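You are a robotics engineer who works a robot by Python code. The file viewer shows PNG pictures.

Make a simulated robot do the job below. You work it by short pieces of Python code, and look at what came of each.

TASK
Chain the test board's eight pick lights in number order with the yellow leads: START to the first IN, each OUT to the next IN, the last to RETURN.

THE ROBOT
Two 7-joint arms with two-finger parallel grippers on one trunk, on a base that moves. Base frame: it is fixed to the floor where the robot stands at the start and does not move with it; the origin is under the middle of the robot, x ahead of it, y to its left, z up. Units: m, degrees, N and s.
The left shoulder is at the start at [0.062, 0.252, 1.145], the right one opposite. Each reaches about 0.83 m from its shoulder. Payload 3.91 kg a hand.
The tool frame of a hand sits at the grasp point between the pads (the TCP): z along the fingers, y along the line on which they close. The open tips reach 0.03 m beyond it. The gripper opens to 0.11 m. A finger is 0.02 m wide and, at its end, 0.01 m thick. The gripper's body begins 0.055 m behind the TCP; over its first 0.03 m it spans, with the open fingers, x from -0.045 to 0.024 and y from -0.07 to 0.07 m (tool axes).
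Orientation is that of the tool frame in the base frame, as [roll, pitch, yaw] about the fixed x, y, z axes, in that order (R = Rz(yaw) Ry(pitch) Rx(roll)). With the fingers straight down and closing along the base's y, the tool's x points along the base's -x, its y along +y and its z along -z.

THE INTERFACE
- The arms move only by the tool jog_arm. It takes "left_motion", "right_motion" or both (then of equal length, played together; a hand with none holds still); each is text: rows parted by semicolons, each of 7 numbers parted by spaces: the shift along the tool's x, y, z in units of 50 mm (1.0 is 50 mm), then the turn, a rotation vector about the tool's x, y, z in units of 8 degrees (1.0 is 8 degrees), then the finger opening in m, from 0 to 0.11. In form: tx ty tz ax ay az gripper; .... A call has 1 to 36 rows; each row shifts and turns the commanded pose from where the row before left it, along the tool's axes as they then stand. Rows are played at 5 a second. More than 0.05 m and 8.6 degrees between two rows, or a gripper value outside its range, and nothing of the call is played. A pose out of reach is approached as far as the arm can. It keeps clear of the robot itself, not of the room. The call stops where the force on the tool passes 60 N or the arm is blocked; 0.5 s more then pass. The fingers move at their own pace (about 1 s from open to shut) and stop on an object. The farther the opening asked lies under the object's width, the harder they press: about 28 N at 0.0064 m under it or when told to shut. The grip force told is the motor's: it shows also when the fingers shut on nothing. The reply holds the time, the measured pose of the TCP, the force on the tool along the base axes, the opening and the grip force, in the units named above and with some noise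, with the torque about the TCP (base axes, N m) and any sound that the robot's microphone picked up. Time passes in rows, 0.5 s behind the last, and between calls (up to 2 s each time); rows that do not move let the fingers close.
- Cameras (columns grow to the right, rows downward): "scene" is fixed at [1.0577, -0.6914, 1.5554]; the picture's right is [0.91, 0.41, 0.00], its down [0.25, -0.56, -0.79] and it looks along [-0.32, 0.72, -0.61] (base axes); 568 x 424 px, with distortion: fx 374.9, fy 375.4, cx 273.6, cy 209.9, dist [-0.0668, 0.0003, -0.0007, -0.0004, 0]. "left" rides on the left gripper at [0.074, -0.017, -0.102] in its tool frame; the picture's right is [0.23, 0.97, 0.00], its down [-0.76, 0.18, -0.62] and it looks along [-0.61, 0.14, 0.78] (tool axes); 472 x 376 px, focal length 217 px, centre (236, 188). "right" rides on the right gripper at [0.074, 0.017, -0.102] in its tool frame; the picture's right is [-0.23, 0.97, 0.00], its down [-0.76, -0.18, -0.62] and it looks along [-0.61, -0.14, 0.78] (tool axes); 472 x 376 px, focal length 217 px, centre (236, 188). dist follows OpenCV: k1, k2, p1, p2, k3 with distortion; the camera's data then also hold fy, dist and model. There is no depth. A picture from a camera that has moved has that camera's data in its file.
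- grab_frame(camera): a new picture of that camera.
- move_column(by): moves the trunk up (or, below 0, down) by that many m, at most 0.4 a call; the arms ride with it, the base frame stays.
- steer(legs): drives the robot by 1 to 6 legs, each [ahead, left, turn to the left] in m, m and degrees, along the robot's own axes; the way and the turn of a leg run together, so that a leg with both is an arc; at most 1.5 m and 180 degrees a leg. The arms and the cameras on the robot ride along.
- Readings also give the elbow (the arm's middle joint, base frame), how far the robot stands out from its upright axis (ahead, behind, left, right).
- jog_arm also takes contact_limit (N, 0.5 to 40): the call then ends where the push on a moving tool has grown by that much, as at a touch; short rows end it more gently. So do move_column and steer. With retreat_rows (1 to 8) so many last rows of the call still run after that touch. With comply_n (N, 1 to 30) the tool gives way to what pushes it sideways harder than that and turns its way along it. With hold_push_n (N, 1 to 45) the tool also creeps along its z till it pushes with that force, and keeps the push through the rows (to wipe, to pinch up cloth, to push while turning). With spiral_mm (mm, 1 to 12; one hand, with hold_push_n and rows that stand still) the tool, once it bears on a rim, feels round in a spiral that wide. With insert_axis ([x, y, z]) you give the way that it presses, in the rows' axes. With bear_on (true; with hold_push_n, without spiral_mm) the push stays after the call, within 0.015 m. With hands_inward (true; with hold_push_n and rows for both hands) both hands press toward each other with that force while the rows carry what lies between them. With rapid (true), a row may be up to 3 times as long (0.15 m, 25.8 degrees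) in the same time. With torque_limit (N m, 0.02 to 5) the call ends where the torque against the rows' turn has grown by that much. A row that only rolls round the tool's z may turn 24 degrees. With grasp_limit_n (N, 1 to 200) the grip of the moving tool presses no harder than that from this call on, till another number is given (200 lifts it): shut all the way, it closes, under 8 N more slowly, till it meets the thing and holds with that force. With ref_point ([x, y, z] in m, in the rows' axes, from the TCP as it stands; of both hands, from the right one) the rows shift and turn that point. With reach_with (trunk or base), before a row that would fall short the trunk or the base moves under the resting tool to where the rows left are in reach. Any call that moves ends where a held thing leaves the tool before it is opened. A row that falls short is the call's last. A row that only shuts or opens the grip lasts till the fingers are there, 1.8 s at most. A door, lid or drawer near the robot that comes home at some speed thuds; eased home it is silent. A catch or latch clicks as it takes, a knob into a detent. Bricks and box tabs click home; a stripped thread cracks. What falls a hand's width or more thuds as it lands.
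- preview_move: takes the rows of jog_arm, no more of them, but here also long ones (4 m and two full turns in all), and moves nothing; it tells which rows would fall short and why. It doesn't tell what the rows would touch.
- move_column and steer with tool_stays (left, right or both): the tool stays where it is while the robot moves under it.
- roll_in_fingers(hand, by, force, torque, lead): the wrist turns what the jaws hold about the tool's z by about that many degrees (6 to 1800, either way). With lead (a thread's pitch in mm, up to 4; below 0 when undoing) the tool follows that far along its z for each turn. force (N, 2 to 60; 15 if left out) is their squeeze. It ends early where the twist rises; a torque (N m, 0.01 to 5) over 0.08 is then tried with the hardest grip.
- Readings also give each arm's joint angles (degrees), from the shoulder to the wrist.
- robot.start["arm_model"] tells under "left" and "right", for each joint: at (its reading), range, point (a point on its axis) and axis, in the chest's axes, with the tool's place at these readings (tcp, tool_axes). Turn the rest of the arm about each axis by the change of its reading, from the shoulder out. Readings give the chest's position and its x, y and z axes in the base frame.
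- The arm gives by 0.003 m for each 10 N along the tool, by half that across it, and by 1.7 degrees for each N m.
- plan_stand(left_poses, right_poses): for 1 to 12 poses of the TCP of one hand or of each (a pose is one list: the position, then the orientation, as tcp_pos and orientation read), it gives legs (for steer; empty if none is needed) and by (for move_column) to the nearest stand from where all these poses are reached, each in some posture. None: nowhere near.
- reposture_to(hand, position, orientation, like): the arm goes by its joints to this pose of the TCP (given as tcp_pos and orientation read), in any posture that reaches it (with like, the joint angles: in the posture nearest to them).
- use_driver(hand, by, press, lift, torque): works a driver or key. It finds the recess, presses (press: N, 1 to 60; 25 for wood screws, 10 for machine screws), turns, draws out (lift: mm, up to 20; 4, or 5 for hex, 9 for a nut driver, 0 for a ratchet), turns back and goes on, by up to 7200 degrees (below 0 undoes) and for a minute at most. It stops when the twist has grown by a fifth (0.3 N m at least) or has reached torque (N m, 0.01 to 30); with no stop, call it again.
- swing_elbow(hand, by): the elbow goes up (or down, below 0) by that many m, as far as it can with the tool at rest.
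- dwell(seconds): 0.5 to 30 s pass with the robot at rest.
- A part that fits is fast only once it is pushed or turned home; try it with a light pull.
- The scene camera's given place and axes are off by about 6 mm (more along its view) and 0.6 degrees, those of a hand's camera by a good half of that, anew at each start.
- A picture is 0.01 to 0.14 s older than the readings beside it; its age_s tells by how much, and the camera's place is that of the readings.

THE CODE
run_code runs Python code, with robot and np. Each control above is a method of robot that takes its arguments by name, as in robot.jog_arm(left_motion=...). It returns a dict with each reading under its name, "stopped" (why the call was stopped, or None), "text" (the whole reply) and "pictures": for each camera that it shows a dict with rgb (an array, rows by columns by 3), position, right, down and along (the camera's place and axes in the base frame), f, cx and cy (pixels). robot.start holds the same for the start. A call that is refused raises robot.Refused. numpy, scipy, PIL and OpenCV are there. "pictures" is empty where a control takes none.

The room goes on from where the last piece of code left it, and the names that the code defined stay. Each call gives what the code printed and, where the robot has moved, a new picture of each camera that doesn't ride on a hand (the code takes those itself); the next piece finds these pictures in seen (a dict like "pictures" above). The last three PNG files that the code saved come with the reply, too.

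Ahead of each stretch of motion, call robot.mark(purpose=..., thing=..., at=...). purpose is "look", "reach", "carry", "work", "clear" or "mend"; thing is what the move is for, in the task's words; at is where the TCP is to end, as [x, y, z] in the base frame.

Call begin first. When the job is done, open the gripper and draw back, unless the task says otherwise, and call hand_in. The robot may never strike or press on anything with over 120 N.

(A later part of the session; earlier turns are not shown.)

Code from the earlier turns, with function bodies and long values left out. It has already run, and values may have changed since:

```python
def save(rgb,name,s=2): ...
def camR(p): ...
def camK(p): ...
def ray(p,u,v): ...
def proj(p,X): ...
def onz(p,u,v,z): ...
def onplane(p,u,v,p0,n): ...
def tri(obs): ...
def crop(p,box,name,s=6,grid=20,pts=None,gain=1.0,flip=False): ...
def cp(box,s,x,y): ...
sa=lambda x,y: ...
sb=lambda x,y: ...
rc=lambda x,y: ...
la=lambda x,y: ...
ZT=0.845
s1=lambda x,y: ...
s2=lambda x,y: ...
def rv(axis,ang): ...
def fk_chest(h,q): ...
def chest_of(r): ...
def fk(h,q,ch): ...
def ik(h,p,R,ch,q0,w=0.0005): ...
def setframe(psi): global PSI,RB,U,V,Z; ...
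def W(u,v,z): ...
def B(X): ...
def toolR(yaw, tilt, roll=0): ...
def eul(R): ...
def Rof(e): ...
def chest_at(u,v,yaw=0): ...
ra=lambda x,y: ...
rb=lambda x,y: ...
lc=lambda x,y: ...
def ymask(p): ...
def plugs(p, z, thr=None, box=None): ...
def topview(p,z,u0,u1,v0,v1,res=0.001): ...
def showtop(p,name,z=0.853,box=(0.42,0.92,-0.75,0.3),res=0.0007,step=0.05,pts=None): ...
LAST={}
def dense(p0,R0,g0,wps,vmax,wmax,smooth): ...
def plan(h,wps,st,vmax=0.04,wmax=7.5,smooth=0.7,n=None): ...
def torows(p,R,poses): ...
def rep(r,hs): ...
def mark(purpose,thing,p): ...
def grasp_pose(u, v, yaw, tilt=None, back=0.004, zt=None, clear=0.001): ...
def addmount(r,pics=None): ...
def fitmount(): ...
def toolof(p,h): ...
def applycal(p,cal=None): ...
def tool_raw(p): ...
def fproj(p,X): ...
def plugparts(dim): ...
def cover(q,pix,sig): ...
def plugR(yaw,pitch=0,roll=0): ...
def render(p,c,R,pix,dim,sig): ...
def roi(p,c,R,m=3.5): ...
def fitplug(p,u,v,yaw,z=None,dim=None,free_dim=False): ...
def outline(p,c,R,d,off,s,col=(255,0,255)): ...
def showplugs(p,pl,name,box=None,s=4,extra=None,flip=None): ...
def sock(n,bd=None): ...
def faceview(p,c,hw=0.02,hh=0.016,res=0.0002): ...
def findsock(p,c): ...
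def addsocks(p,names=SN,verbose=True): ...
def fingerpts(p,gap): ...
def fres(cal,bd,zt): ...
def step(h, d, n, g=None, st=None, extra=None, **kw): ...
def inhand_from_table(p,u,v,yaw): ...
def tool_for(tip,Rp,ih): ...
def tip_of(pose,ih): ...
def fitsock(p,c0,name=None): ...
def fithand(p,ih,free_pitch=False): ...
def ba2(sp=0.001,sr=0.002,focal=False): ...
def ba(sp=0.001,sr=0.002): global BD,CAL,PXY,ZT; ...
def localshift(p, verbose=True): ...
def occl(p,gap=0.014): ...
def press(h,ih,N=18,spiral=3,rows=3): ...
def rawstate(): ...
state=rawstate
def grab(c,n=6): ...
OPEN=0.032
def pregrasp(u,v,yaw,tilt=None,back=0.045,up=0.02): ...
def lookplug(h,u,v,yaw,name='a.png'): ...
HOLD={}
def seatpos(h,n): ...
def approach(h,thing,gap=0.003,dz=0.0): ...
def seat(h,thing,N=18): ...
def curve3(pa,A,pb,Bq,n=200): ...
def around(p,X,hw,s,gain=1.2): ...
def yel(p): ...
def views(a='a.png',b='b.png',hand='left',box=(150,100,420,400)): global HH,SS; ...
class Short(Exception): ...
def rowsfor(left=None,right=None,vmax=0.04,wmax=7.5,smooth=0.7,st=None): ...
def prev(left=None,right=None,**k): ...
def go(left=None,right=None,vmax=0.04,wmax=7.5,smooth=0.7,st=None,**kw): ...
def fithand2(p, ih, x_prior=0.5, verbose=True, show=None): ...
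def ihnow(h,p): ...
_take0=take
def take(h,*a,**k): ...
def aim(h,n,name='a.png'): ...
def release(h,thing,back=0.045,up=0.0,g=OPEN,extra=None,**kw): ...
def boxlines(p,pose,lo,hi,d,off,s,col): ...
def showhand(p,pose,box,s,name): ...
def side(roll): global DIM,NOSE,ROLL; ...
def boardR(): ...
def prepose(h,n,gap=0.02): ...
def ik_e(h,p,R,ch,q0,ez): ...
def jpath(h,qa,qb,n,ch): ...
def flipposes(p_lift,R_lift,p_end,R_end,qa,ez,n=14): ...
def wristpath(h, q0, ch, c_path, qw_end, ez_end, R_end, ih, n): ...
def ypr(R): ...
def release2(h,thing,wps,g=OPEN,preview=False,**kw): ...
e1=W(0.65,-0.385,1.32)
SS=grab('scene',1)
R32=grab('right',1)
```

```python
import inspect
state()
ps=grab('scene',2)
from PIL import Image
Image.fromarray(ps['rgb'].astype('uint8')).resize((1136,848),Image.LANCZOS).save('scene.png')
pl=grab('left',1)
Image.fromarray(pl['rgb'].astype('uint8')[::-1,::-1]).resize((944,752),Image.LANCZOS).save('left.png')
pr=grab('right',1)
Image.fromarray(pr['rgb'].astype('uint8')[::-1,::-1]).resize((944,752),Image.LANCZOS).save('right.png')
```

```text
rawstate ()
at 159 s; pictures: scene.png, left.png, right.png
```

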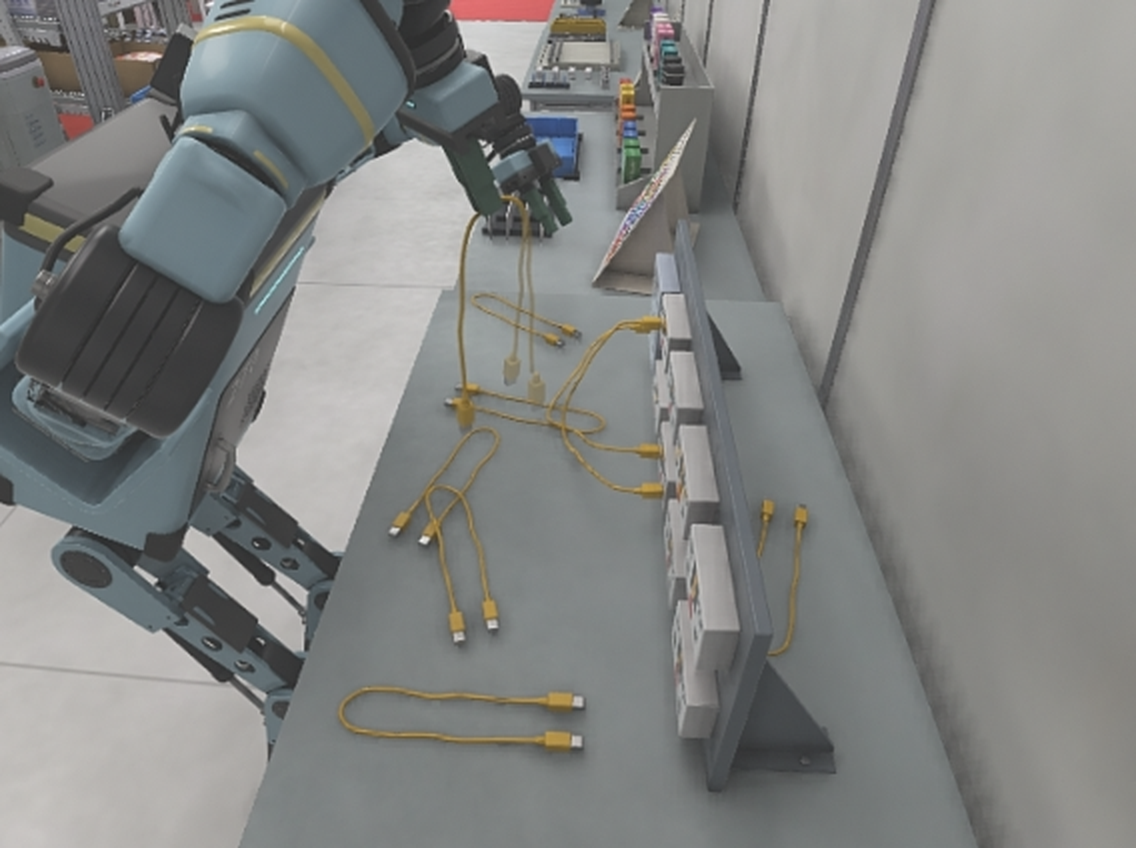

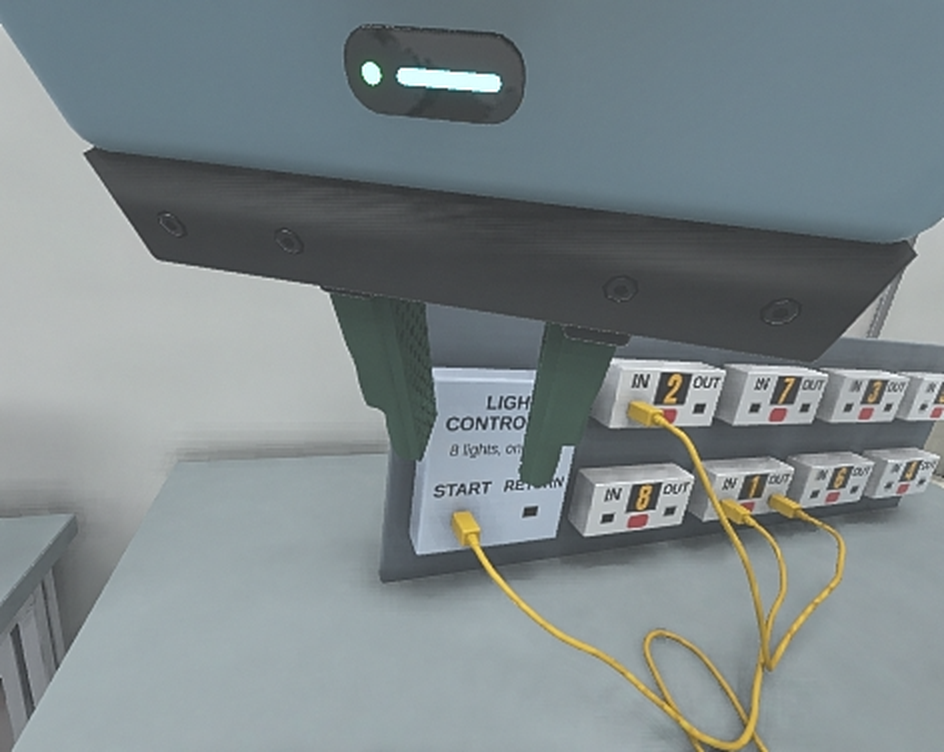

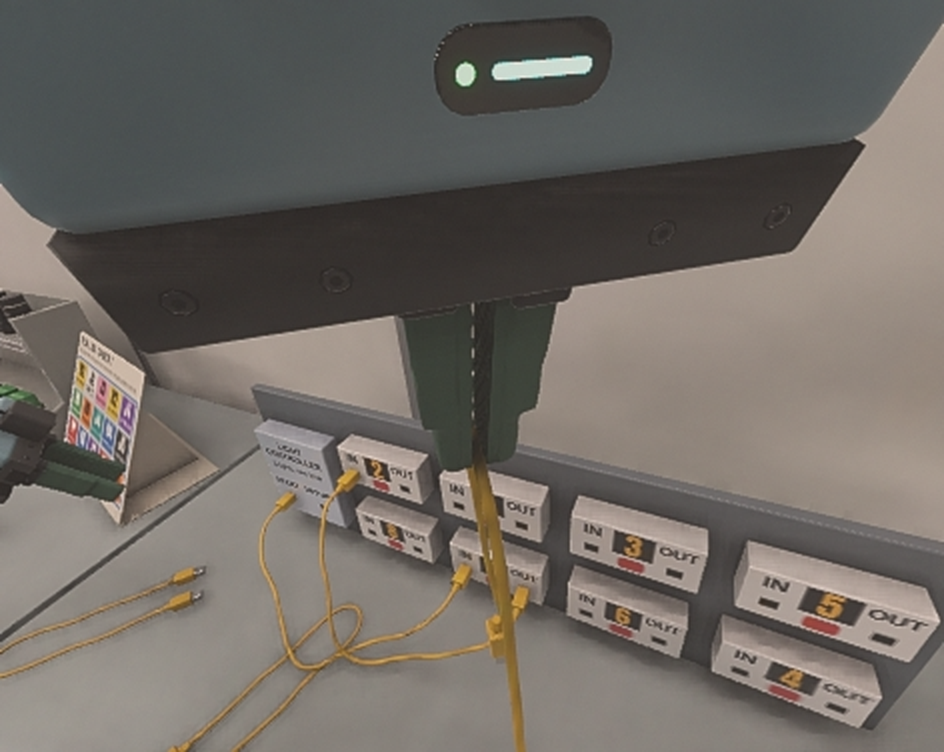

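```python
s=state()
print(type(s))
try:
    for k,v in s.items(): print(k, v if not isinstance(v,np.ndarray) else np.round(v,3))
except Exception as e: print(s,e)
print(LAST['r'].keys())
print(LAST['r']['text'])
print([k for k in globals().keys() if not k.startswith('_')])
```

```text
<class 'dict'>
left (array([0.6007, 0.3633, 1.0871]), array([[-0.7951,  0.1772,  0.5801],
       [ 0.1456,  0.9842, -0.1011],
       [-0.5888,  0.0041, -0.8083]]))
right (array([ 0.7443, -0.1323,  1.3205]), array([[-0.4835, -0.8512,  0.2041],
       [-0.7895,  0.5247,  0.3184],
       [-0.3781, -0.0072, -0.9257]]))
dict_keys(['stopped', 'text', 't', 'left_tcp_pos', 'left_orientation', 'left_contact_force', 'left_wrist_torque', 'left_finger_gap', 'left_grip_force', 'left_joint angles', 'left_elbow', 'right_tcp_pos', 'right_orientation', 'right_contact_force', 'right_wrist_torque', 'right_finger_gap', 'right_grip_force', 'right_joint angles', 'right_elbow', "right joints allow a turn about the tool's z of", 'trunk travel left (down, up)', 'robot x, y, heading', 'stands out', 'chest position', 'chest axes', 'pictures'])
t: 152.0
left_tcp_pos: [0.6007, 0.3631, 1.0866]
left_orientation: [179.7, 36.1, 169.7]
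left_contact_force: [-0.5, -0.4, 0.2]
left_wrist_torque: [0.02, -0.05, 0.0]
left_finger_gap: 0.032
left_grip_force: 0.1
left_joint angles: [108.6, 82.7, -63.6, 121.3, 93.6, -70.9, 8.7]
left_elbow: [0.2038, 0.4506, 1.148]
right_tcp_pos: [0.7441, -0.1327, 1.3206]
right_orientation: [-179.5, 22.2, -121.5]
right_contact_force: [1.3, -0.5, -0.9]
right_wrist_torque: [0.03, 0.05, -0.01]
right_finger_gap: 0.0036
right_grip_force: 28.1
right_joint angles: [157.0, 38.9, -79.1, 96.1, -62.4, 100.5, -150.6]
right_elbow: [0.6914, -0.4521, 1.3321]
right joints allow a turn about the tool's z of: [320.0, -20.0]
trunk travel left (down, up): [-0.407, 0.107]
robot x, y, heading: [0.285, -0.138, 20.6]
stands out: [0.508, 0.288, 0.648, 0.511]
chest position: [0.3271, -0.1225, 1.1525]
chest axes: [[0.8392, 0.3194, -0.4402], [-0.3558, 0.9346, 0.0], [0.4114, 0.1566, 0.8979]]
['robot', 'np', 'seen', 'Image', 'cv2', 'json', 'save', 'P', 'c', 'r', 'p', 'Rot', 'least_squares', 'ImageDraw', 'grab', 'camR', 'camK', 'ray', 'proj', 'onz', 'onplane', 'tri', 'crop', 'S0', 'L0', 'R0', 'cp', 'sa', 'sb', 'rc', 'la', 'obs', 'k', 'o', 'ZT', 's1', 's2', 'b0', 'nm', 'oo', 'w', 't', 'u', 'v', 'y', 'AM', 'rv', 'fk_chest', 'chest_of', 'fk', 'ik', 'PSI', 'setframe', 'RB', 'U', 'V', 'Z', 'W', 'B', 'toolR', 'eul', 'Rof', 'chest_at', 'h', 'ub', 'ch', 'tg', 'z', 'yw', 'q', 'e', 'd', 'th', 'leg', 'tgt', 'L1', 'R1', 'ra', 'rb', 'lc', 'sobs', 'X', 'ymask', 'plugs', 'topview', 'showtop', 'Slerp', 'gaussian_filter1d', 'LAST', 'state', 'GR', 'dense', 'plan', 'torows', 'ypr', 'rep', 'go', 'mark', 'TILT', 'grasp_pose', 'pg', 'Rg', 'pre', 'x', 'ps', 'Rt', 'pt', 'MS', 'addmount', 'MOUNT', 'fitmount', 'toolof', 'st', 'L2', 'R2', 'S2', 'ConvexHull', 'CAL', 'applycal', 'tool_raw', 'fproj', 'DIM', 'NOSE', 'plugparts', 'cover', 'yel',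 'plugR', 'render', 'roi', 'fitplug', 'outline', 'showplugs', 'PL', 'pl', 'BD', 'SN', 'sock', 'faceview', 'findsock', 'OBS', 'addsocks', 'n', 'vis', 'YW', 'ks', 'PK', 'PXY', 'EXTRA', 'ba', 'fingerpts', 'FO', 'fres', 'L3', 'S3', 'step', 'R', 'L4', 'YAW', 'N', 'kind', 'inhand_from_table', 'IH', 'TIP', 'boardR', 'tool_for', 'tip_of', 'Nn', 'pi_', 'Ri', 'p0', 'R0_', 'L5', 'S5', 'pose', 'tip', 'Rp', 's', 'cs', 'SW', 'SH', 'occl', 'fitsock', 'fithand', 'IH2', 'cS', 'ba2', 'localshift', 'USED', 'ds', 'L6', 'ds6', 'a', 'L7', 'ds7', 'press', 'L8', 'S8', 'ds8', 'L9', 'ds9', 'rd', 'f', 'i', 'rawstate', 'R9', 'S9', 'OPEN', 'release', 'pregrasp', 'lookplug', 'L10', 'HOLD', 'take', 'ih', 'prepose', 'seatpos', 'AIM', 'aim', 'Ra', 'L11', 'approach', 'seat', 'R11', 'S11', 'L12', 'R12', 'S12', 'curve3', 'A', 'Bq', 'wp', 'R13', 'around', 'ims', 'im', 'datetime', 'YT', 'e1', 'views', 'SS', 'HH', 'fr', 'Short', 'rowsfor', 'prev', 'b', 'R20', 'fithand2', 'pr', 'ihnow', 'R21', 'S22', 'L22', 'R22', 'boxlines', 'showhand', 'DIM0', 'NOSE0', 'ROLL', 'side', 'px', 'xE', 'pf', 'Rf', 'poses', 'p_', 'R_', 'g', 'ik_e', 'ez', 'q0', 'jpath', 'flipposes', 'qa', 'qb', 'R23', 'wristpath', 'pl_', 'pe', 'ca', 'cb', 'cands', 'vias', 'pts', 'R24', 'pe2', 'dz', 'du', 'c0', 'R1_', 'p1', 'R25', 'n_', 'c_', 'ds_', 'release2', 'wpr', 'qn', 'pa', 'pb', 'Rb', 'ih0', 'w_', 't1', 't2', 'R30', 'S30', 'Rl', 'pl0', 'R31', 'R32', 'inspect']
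at 162 s; pictures: none, as the robot has not moved
```

```python
ps=grab('scene',1)
showtop(ps,'a.png',z=0.846,box=(0.42,0.92,-0.75,0.05),res=0.0008)
crop(ps,(190,80,320,240),'b.png',s=6,grid=10)
pr=grab('right',1)
crop(pr,(150,0,320,200),'c.png',s=5,grid=20)
import dis
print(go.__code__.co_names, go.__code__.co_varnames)
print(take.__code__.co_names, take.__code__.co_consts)
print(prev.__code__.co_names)
```

```text
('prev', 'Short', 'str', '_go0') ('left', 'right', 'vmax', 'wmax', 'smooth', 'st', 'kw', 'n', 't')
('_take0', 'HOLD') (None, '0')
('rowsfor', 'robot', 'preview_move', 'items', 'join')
at 167 s; pictures: a.png, b.png, c.png
```

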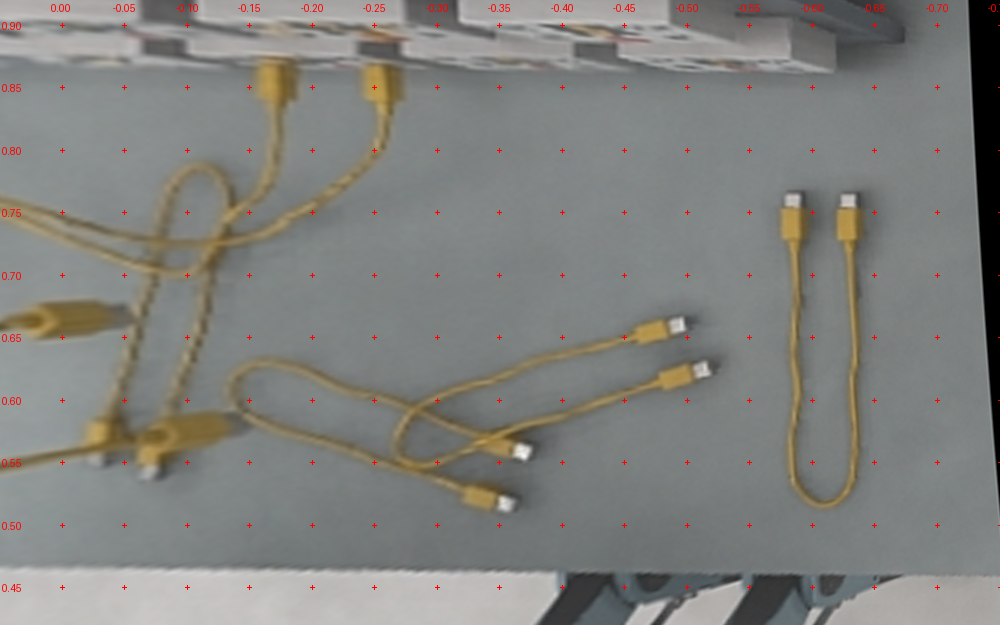

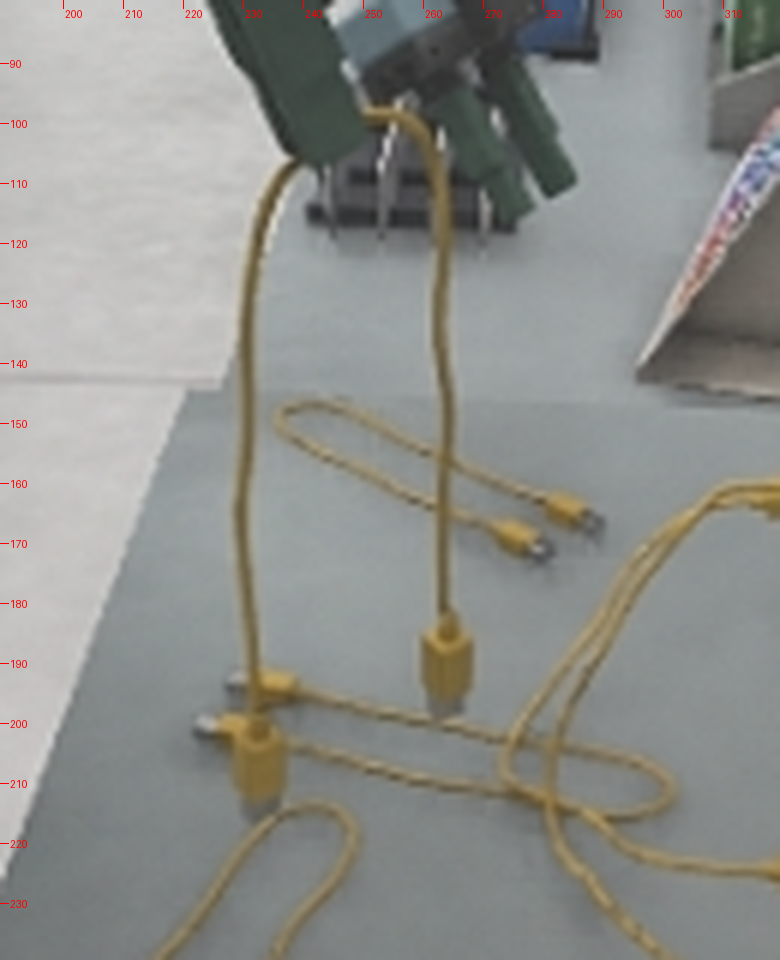

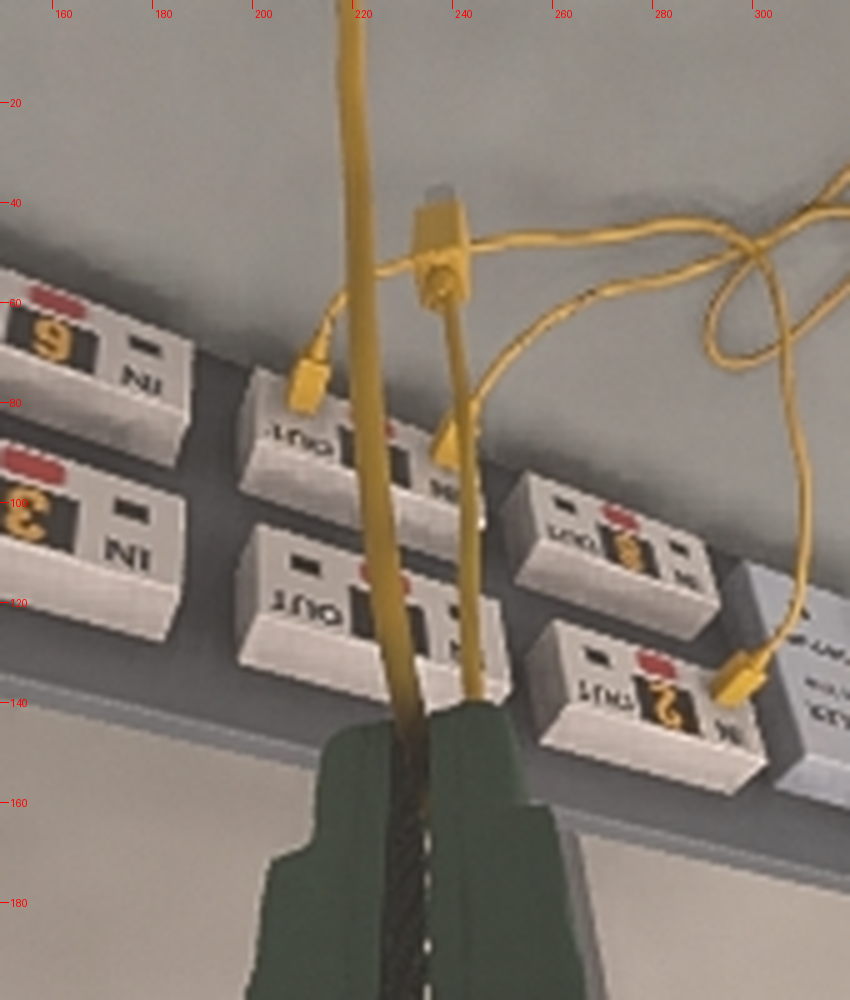

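```python
st=state(); p0,R0_=st['right']
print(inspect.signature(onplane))
for px in [(232.5,216),(263.5,198.5),(239,106),(250,98)]:
    X=onplane(ps,px[0],px[1],p0,R0_[:,1])
    print(px,np.round(B(X),3))
print(np.round(B(p0),3))
def laypath(tipmid,yawd,hy,L=0.265,zend=0.878,tilt=22,n=7):
    d=np.array([np.cos(np.radians(yawd)),np.sin(np.radians(yawd))])
    wp=[]
    R=toolR(hy,tilt)
    wp.append((W(tipmid[0],tipmid[1],ZT+L+0.03),R,0))
    a_end=np.arccos((zend-ZT)/L)
    for a in np.linspace(0,a_end,n+1):
        q=np.array(tipmid)-d*L*np.sin(a)
        wp.append((W(q[0],q[1],ZT+L*np.cos(a)),R,0,0.02))
    return wp
for yawd,hy,tl in [(-30,55,22),(-25,60,22),(-20,65,15),(-10,75,22),(0,-90,22),(0,-90,0),(10,-80,10)]:
    wp=laypath((0.785,-0.48),yawd,hy,tilt=tl)
    print(yawd,hy,tl,np.round(B(wp[-1][0]),3),prev(right=wp))
```

```text
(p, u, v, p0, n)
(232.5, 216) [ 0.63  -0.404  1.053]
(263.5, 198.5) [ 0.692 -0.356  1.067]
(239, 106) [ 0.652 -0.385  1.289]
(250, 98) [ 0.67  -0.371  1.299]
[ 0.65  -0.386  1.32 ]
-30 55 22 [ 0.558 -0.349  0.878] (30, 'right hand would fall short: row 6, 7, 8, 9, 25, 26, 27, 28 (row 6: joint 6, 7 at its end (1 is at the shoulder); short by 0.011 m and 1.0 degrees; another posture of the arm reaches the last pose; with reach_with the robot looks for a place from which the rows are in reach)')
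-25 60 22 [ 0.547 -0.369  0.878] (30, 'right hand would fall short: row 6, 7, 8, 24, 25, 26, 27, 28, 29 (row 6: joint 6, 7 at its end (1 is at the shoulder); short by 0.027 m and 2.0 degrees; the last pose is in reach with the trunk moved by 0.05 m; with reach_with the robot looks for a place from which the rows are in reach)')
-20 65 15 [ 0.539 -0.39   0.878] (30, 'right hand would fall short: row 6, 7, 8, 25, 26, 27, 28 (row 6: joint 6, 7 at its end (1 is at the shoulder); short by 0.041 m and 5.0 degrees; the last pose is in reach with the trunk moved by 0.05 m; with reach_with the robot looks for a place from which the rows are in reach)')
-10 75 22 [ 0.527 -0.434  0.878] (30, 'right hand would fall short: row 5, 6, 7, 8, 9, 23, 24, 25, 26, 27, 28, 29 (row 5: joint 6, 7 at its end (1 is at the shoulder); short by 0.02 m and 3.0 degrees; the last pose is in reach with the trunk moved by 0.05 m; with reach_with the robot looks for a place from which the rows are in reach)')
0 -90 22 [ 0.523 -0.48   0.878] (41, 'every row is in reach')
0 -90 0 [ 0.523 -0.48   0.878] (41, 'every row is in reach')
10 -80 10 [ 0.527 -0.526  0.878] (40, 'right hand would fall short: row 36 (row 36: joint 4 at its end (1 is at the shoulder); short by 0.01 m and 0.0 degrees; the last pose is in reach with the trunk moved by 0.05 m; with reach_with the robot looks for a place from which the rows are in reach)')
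at 175 s; pictures: scene
```

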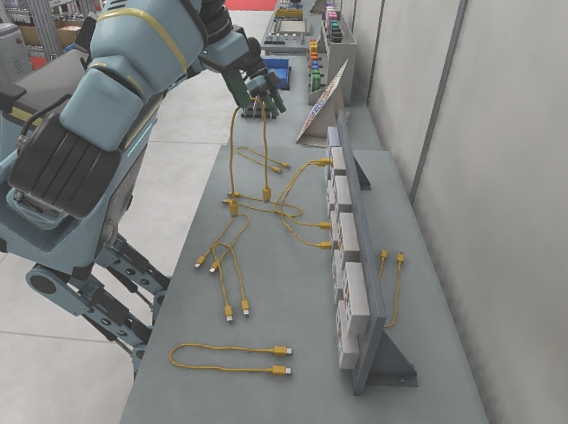

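```python
def laypath(tipmid,yawd,hy,L=0.235,zend=0.853,tilt=5,n=8,ex=1.5,off=0.027,hover=0.03,sp=0.02):
    d=np.array([np.cos(np.radians(yawd)),np.sin(np.radians(yawd))])
    R=toolR(hy,tilt); o=-off*R[:,2]
    wp=[(W(tipmid[0],tipmid[1],ZT+L+hover)+o,R,0,sp)]
    for a in np.linspace(0,np.pi/2,n+1):
        s_=np.sin(a)**(2/ex); c_=max(np.cos(a),0)**(2/ex)
        q=np.array(tipmid)-d*L*s_
        wp.append((W(q[0],q[1],zend+(ZT+L-zend)*c_)+o,R,0,sp))
    return wp
wp=laypath((0.80,-0.44),0,-90)
for w_ in wp: print(np.round(B(w_[0]),3))
print(prev(right=wp,wmax=6.5))
mark('carry','lead G, laid flat near light 3',wp[-1][0])
r=go(right=wp[:1],wmax=6.5)
ps=grab('scene',1); crop(ps,(200,130,380,340),'a.png',s=4,grid=20)
```

```text
[ 0.8   -0.438  1.132]
[ 0.8   -0.438  1.102]
[ 0.773 -0.438  1.096]
[ 0.735 -0.438  1.08 ]
[ 0.693 -0.438  1.053]
[ 0.652 -0.438  1.02 ]
[ 0.616 -0.438  0.981]
[ 0.589 -0.438  0.942]
[ 0.571 -0.438  0.905]
[ 0.565 -0.438  0.88 ]
(42, 'every row is in reach')
t 180.9 stopped None
  right [ 0.7979 -0.4379  1.1295] [-89.9   5.   -0. ] F [ 0.1 -0.  -0.9] T [-0.02 -0.02  0.  ] gap 0.0036 28.0 q [146, 27, -109, 74, -68, 97, -48] elb [ 0.56 -0.61  1.28]
  >> ["right joints allow a turn about the tool's z of: [230.0, -120.0]"]
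at 181 s; pictures: scene, a.png
```

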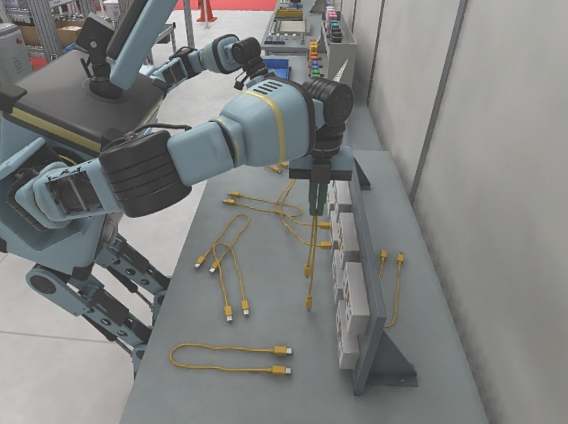

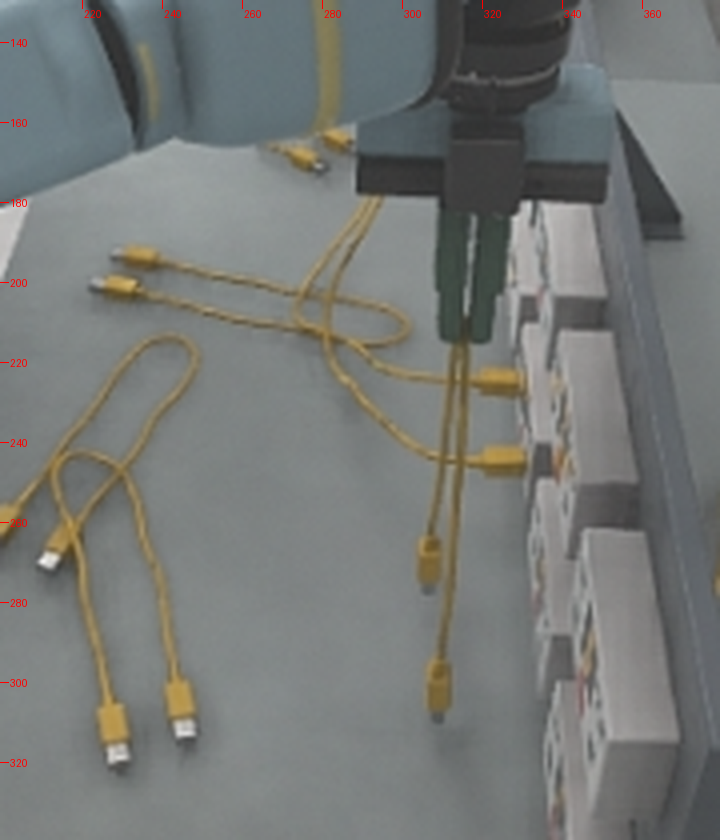

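```python
r=go(right=wp[1:])
ps=grab('scene',1); crop(ps,(180,180,360,360),'a.png',s=5,grid=20)
showtop(ps,'b.png',z=0.846,box=(0.42,0.92,-0.75,0.05),res=0.0008)
```

```text
t 188.5 stopped None
  right [ 0.5631 -0.4347  0.881 ] [-89.8   5.1   0.1] F [-0.2  0.1 -0.4] T [ 0.02 -0.02  0.  ] gap 0.0033 27.5 q [132, 45, -124, 136, -98, 71, 0] elb [ 0.53 -0.7   1.2 ]
  >> ["right joints allow a turn about the tool's z of: [170.0, -170.0]"]
at 189 s; pictures: scene, a.png, b.png
```

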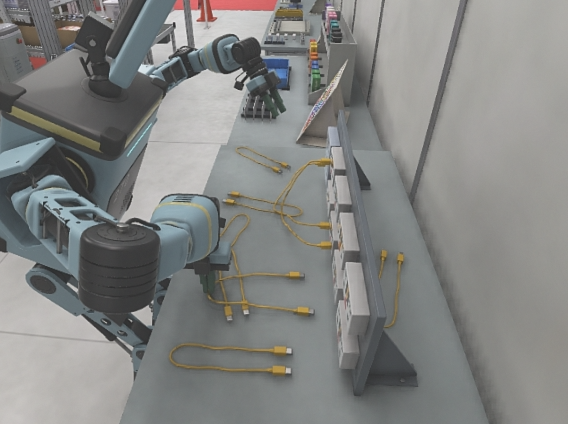

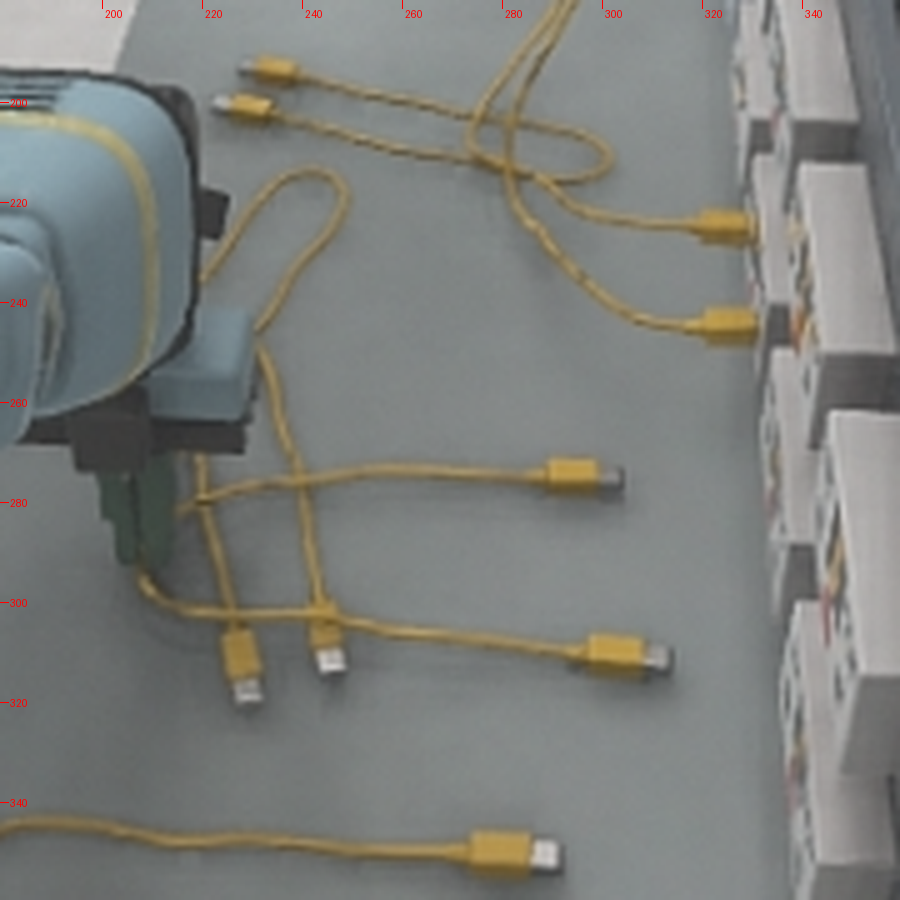

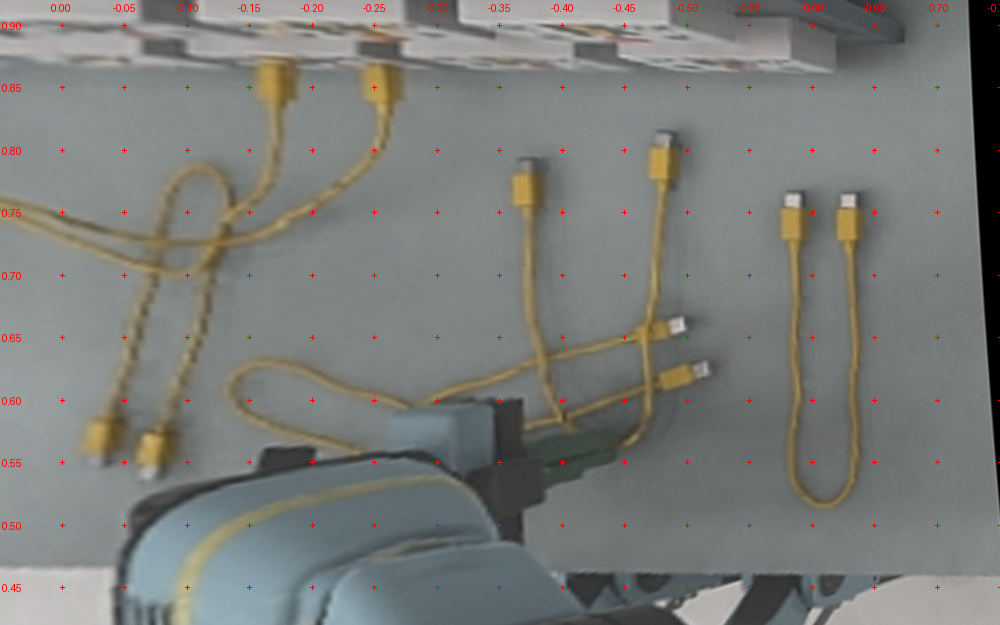

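```python
st=state(); p0,R0_=st['right']
pre,Rg,pg=pregrasp(0.79,-0.481,-2)
print(np.round(B(pre),3),np.round(B(pg),3))
wpr=[(p0,R0_,0.02),(p0+Z*0.05,R0_,OPEN),(W(0.68,-0.47,0.96),toolR(-35,25),OPEN),(pre,Rg,OPEN)]
print(prev(right=wpr[1:]))
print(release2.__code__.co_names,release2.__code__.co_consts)
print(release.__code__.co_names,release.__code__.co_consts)
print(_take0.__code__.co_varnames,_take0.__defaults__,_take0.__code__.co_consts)
```

```text
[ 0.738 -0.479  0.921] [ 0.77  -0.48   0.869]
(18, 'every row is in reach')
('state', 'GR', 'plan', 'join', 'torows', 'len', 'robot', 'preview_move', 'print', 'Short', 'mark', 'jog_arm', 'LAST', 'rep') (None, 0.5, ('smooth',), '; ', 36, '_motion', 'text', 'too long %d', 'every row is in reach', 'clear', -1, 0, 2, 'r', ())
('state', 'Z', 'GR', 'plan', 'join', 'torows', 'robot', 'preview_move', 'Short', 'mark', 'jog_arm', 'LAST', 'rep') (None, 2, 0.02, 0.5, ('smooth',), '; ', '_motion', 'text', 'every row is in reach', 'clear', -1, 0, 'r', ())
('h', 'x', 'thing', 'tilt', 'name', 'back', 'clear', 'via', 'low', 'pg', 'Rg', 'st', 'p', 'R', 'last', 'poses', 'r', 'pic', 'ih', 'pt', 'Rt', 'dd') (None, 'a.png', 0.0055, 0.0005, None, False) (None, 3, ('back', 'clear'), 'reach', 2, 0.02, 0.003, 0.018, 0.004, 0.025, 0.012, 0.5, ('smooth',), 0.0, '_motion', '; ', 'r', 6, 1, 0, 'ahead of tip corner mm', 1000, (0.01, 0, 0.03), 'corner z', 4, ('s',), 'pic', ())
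at 189 s; pictures: scene
```

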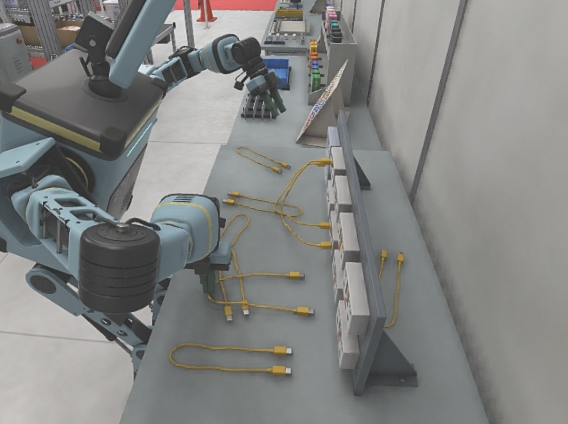

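```python
release2('right','lead G',[(p0+Z*0.045+U*0.005,R0_,OPEN)])
mark('reach','right plug of lead G',pg)
r=go(right=[(W(0.68,-0.47,0.96),toolR(-35,25),OPEN),(pre,Rg,OPEN)])
pic,x,rms=lookplug('right',0.79,-0.481,-2)
print(x,rms)
ps=grab('scene',2); showtop(ps,'b.png',z=0.846,box=(0.42,0.92,-0.75,0.05),res=0.0008)
```

```text
t 190.4 stopped None
  right [ 0.5691 -0.4363  0.9276] [-89.8   5.1   0.1] F [0.  0.6 0.3] T [-0.02 -0.03 -0.01] gap 0.0323 0.1 q [138, 46, -121, 136, -90, 74, -4] elb [ 0.52 -0.7   1.23]
  >> ["right joints allow a turn about the tool's z of: [170.0, -160.0]"]
t 193.9 stopped None
  right [ 0.7385 -0.4794  0.9198] [-2.3 44.7  0.2] F [-0.5  0.7  0.1] T [-0.    0.02  0.02] gap 0.0323 0.1 q [131, 54, -125, 128, -147, 63, -82] elb [ 0.5  -0.74  1.18]
  >> ["right joints allow a turn about the tool's z of: [310.0, -100.0]"]
plug [ 0.7912 -0.4815 -2.3577] rms 0.078 shift mm [ 1.2 -0.5]
[ 0.7912 -0.4815 -2.3577] 0.078
at 194 s; pictures: scene, a.png, b.png
```

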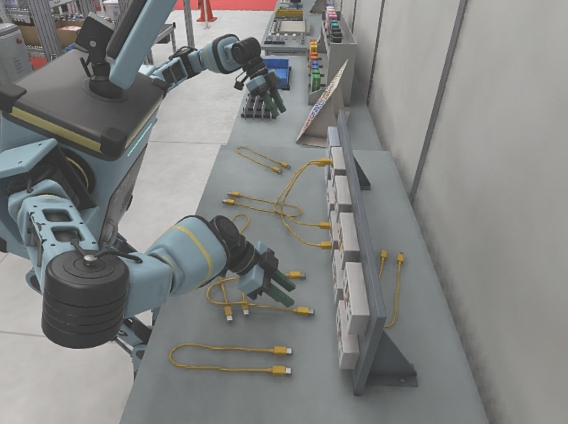

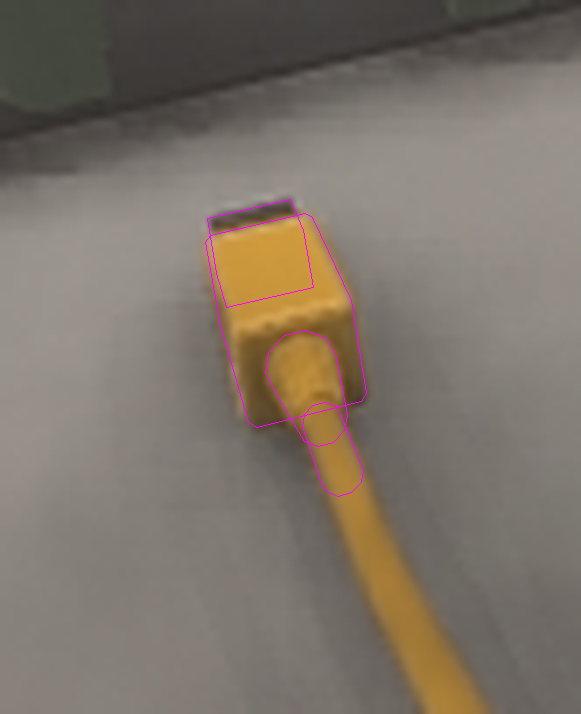

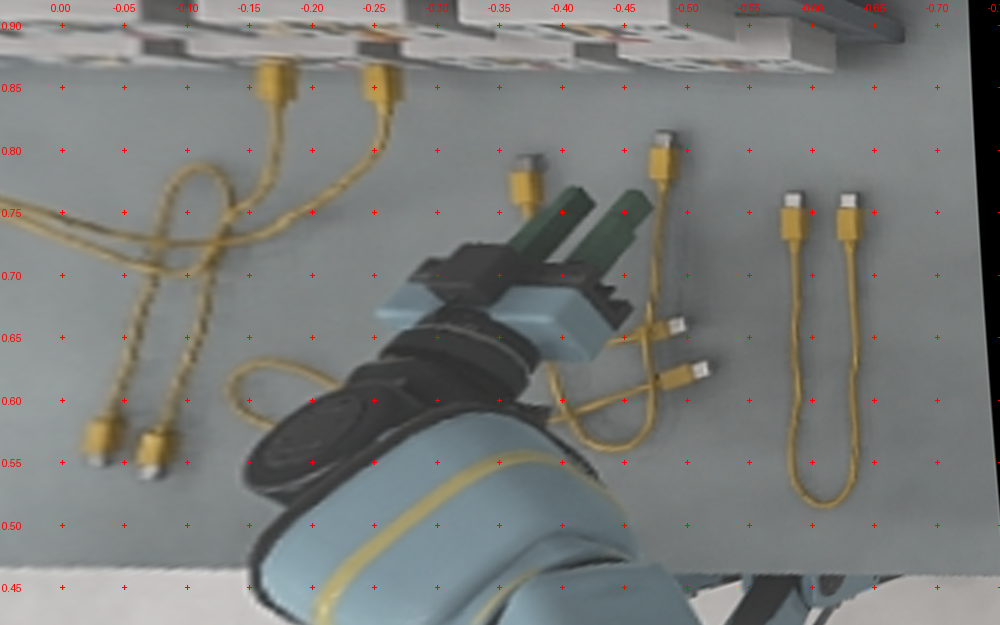

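```python
Image.fromarray(pic['rgb'].astype('uint8')[::-1,::-1]).resize((1180,940),Image.LANCZOS).save('a.png')
x2,rms2=fitplug(ps,0.771,-0.372,0); print(x2,rms2)
crop(ps,(200,255,330,330),'b.png',s=8,grid=20)
```

```text
[ 0.774  -0.3718 -3.5934] 0.174
at 194 s; pictures: a.png, b.png
```

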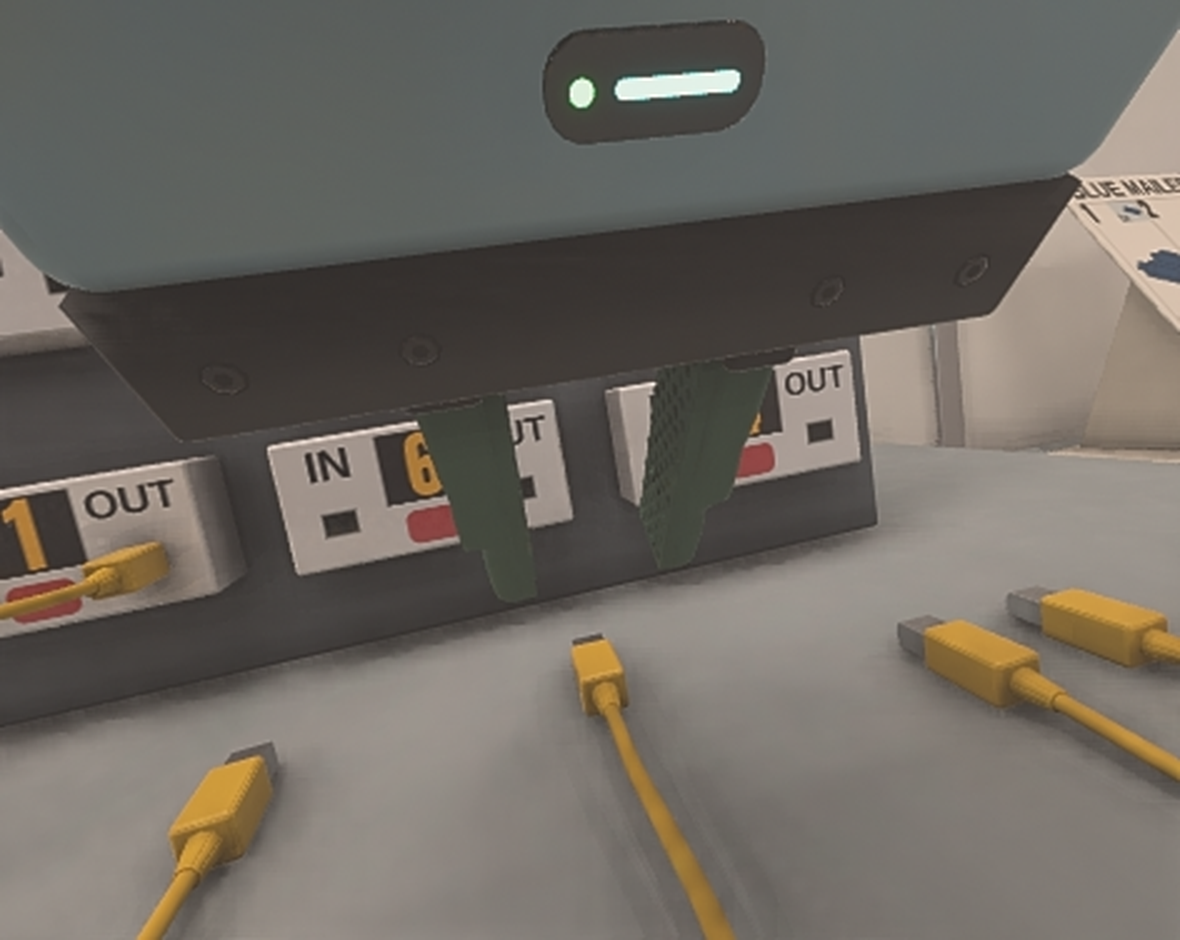

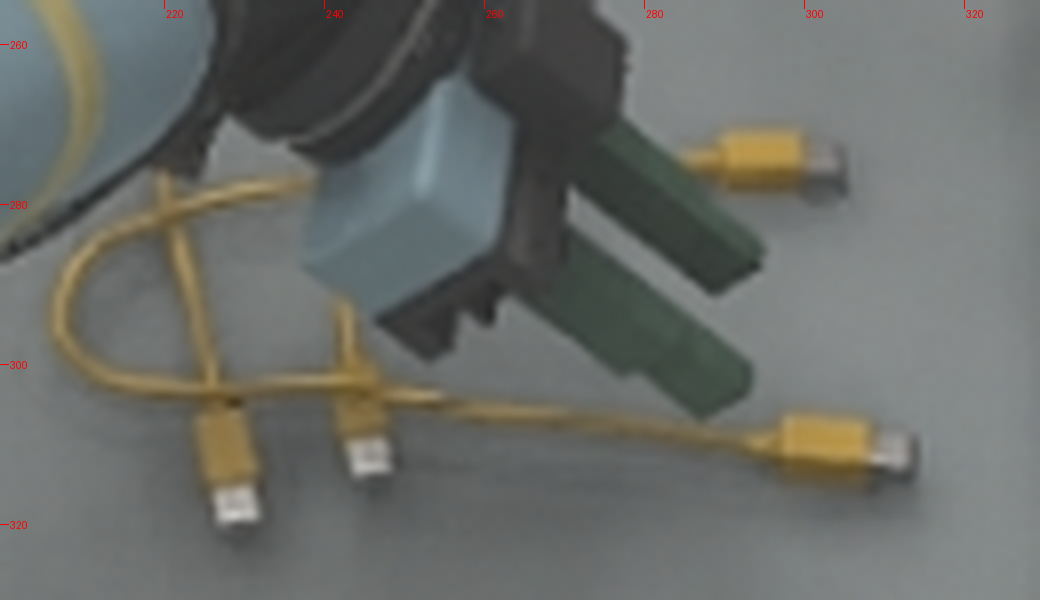

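```python
out=take('right',x,'right plug of lead G',back=0.005,clear=0.0005)
print(HOLD['right'] if 'right' in HOLD else HOLD)
```

```text
t 195.8 stopped None
  right [ 0.7719 -0.4799  0.8692] [-2.2 45.2 -0. ] F [ 0.7 -0.4  0.4] T [-0.02 -0.   -0.03] gap 0.0141 28.0 q [123, 49, -125, 118, -153, 59, -80] elb [ 0.52 -0.72  1.15]
  >> ["right joints allow a turn about the tool's z of: [300.0, -110.0]"]
plug in tool [ 0.0029 -0.0007  0.0281] yaw -3.0483051347872965 -2.2 0.149
ahead of tip corner mm 3.6 corner z 0.8401
(array([ 0.0029, -0.0007,  0.0281]), array([[-0.705 , -0.    , -0.7092],
       [-0.    ,  1.    ,  0.    ],
       [ 0.7092, -0.    , -0.705 ]]))
at 196 s; pictures: scene, a.png
```

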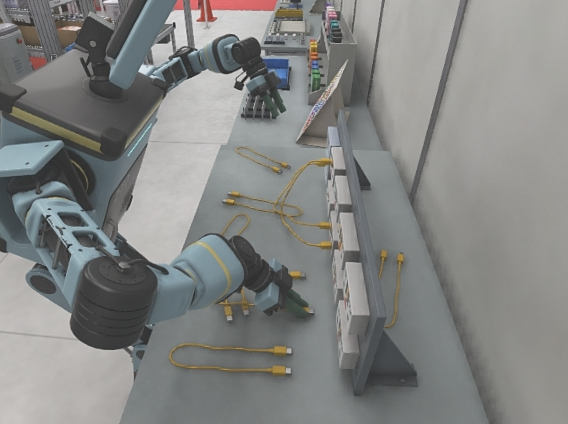

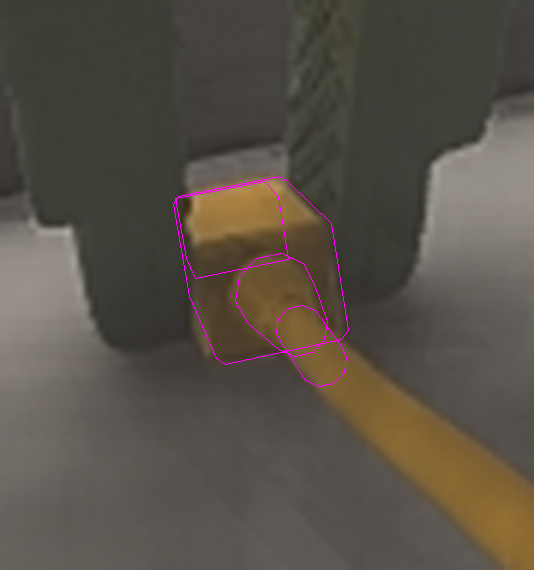

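```python
st=state(); pR,RR=st['right']; pL,RL=st['left']
preL,RgL,pgL=pregrasp(0.774,-0.372,-3)
wr=[(pR+Z*0.022,RR,0,0.015),(W(0.765,-0.565,0.895),toolR(0,45),0,0.015)]
wl=[(W(0.66,-0.10,1.10),toolR(-20,38),OPEN),(W(0.67,-0.32,1.04),toolR(-8,43),OPEN),(preL,RgL,OPEN)]
print(prev(left=wl,right=wr))
```

```text
(19, 'every row is in reach')
at 196 s; pictures: scene
```

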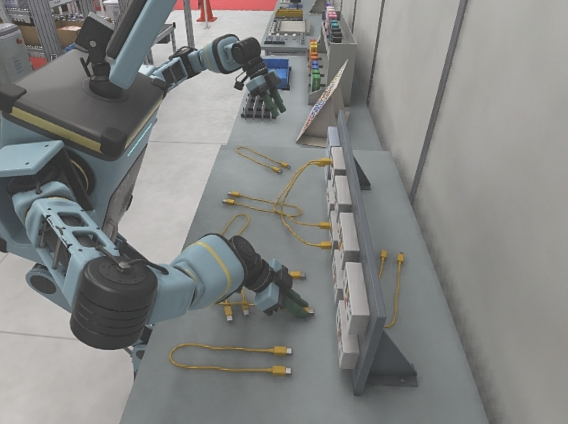

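```python
mark('reach','left plug of lead G',pgL)
r=go(left=wl,right=wr)
ps=grab('scene',2); showtop(ps,'b.png',z=0.846,box=(0.42,0.92,-0.75,0.05),res=0.0008)
pic,x,rms=lookplug('left',0.774,-0.372,-3)
Image.fromarray(pic['rgb'].astype('uint8')[::-1,::-1]).resize((1180,940),Image.LANCZOS).save('c.png')
```

```text
t 199.9 stopped None
  left [ 0.7225 -0.3684  0.9188] [-3.3 44.9  0.1] F [-0.2  0.4  0.2] T [-0.01  0.    0.01] gap 0.032 0.0 q [106, -8, -96, 88, 36, -90, 97] elb [ 0.6  -0.06  1.09]
  right [ 0.7637 -0.5663  0.8939] [-0.4 45.  -0. ] F [-0.8 -0.   0.2] T [-0.01 -0.02 -0.01] gap 0.0141 27.5 q [123, 67, -121, 119, -148, 50, -99] elb [ 0.44 -0.78  1.15]
  >> ["left joints allow a turn about the tool's z of: [100.0, -110.0]", "right joints allow a turn about the tool's z of: [290.0, -90.0]"]
plug [ 0.7753 -0.3685 19.8738] rms 0.065 shift mm [1.3 3.5]
at 200 s; pictures: scene, b.png, a.png, c.png
```

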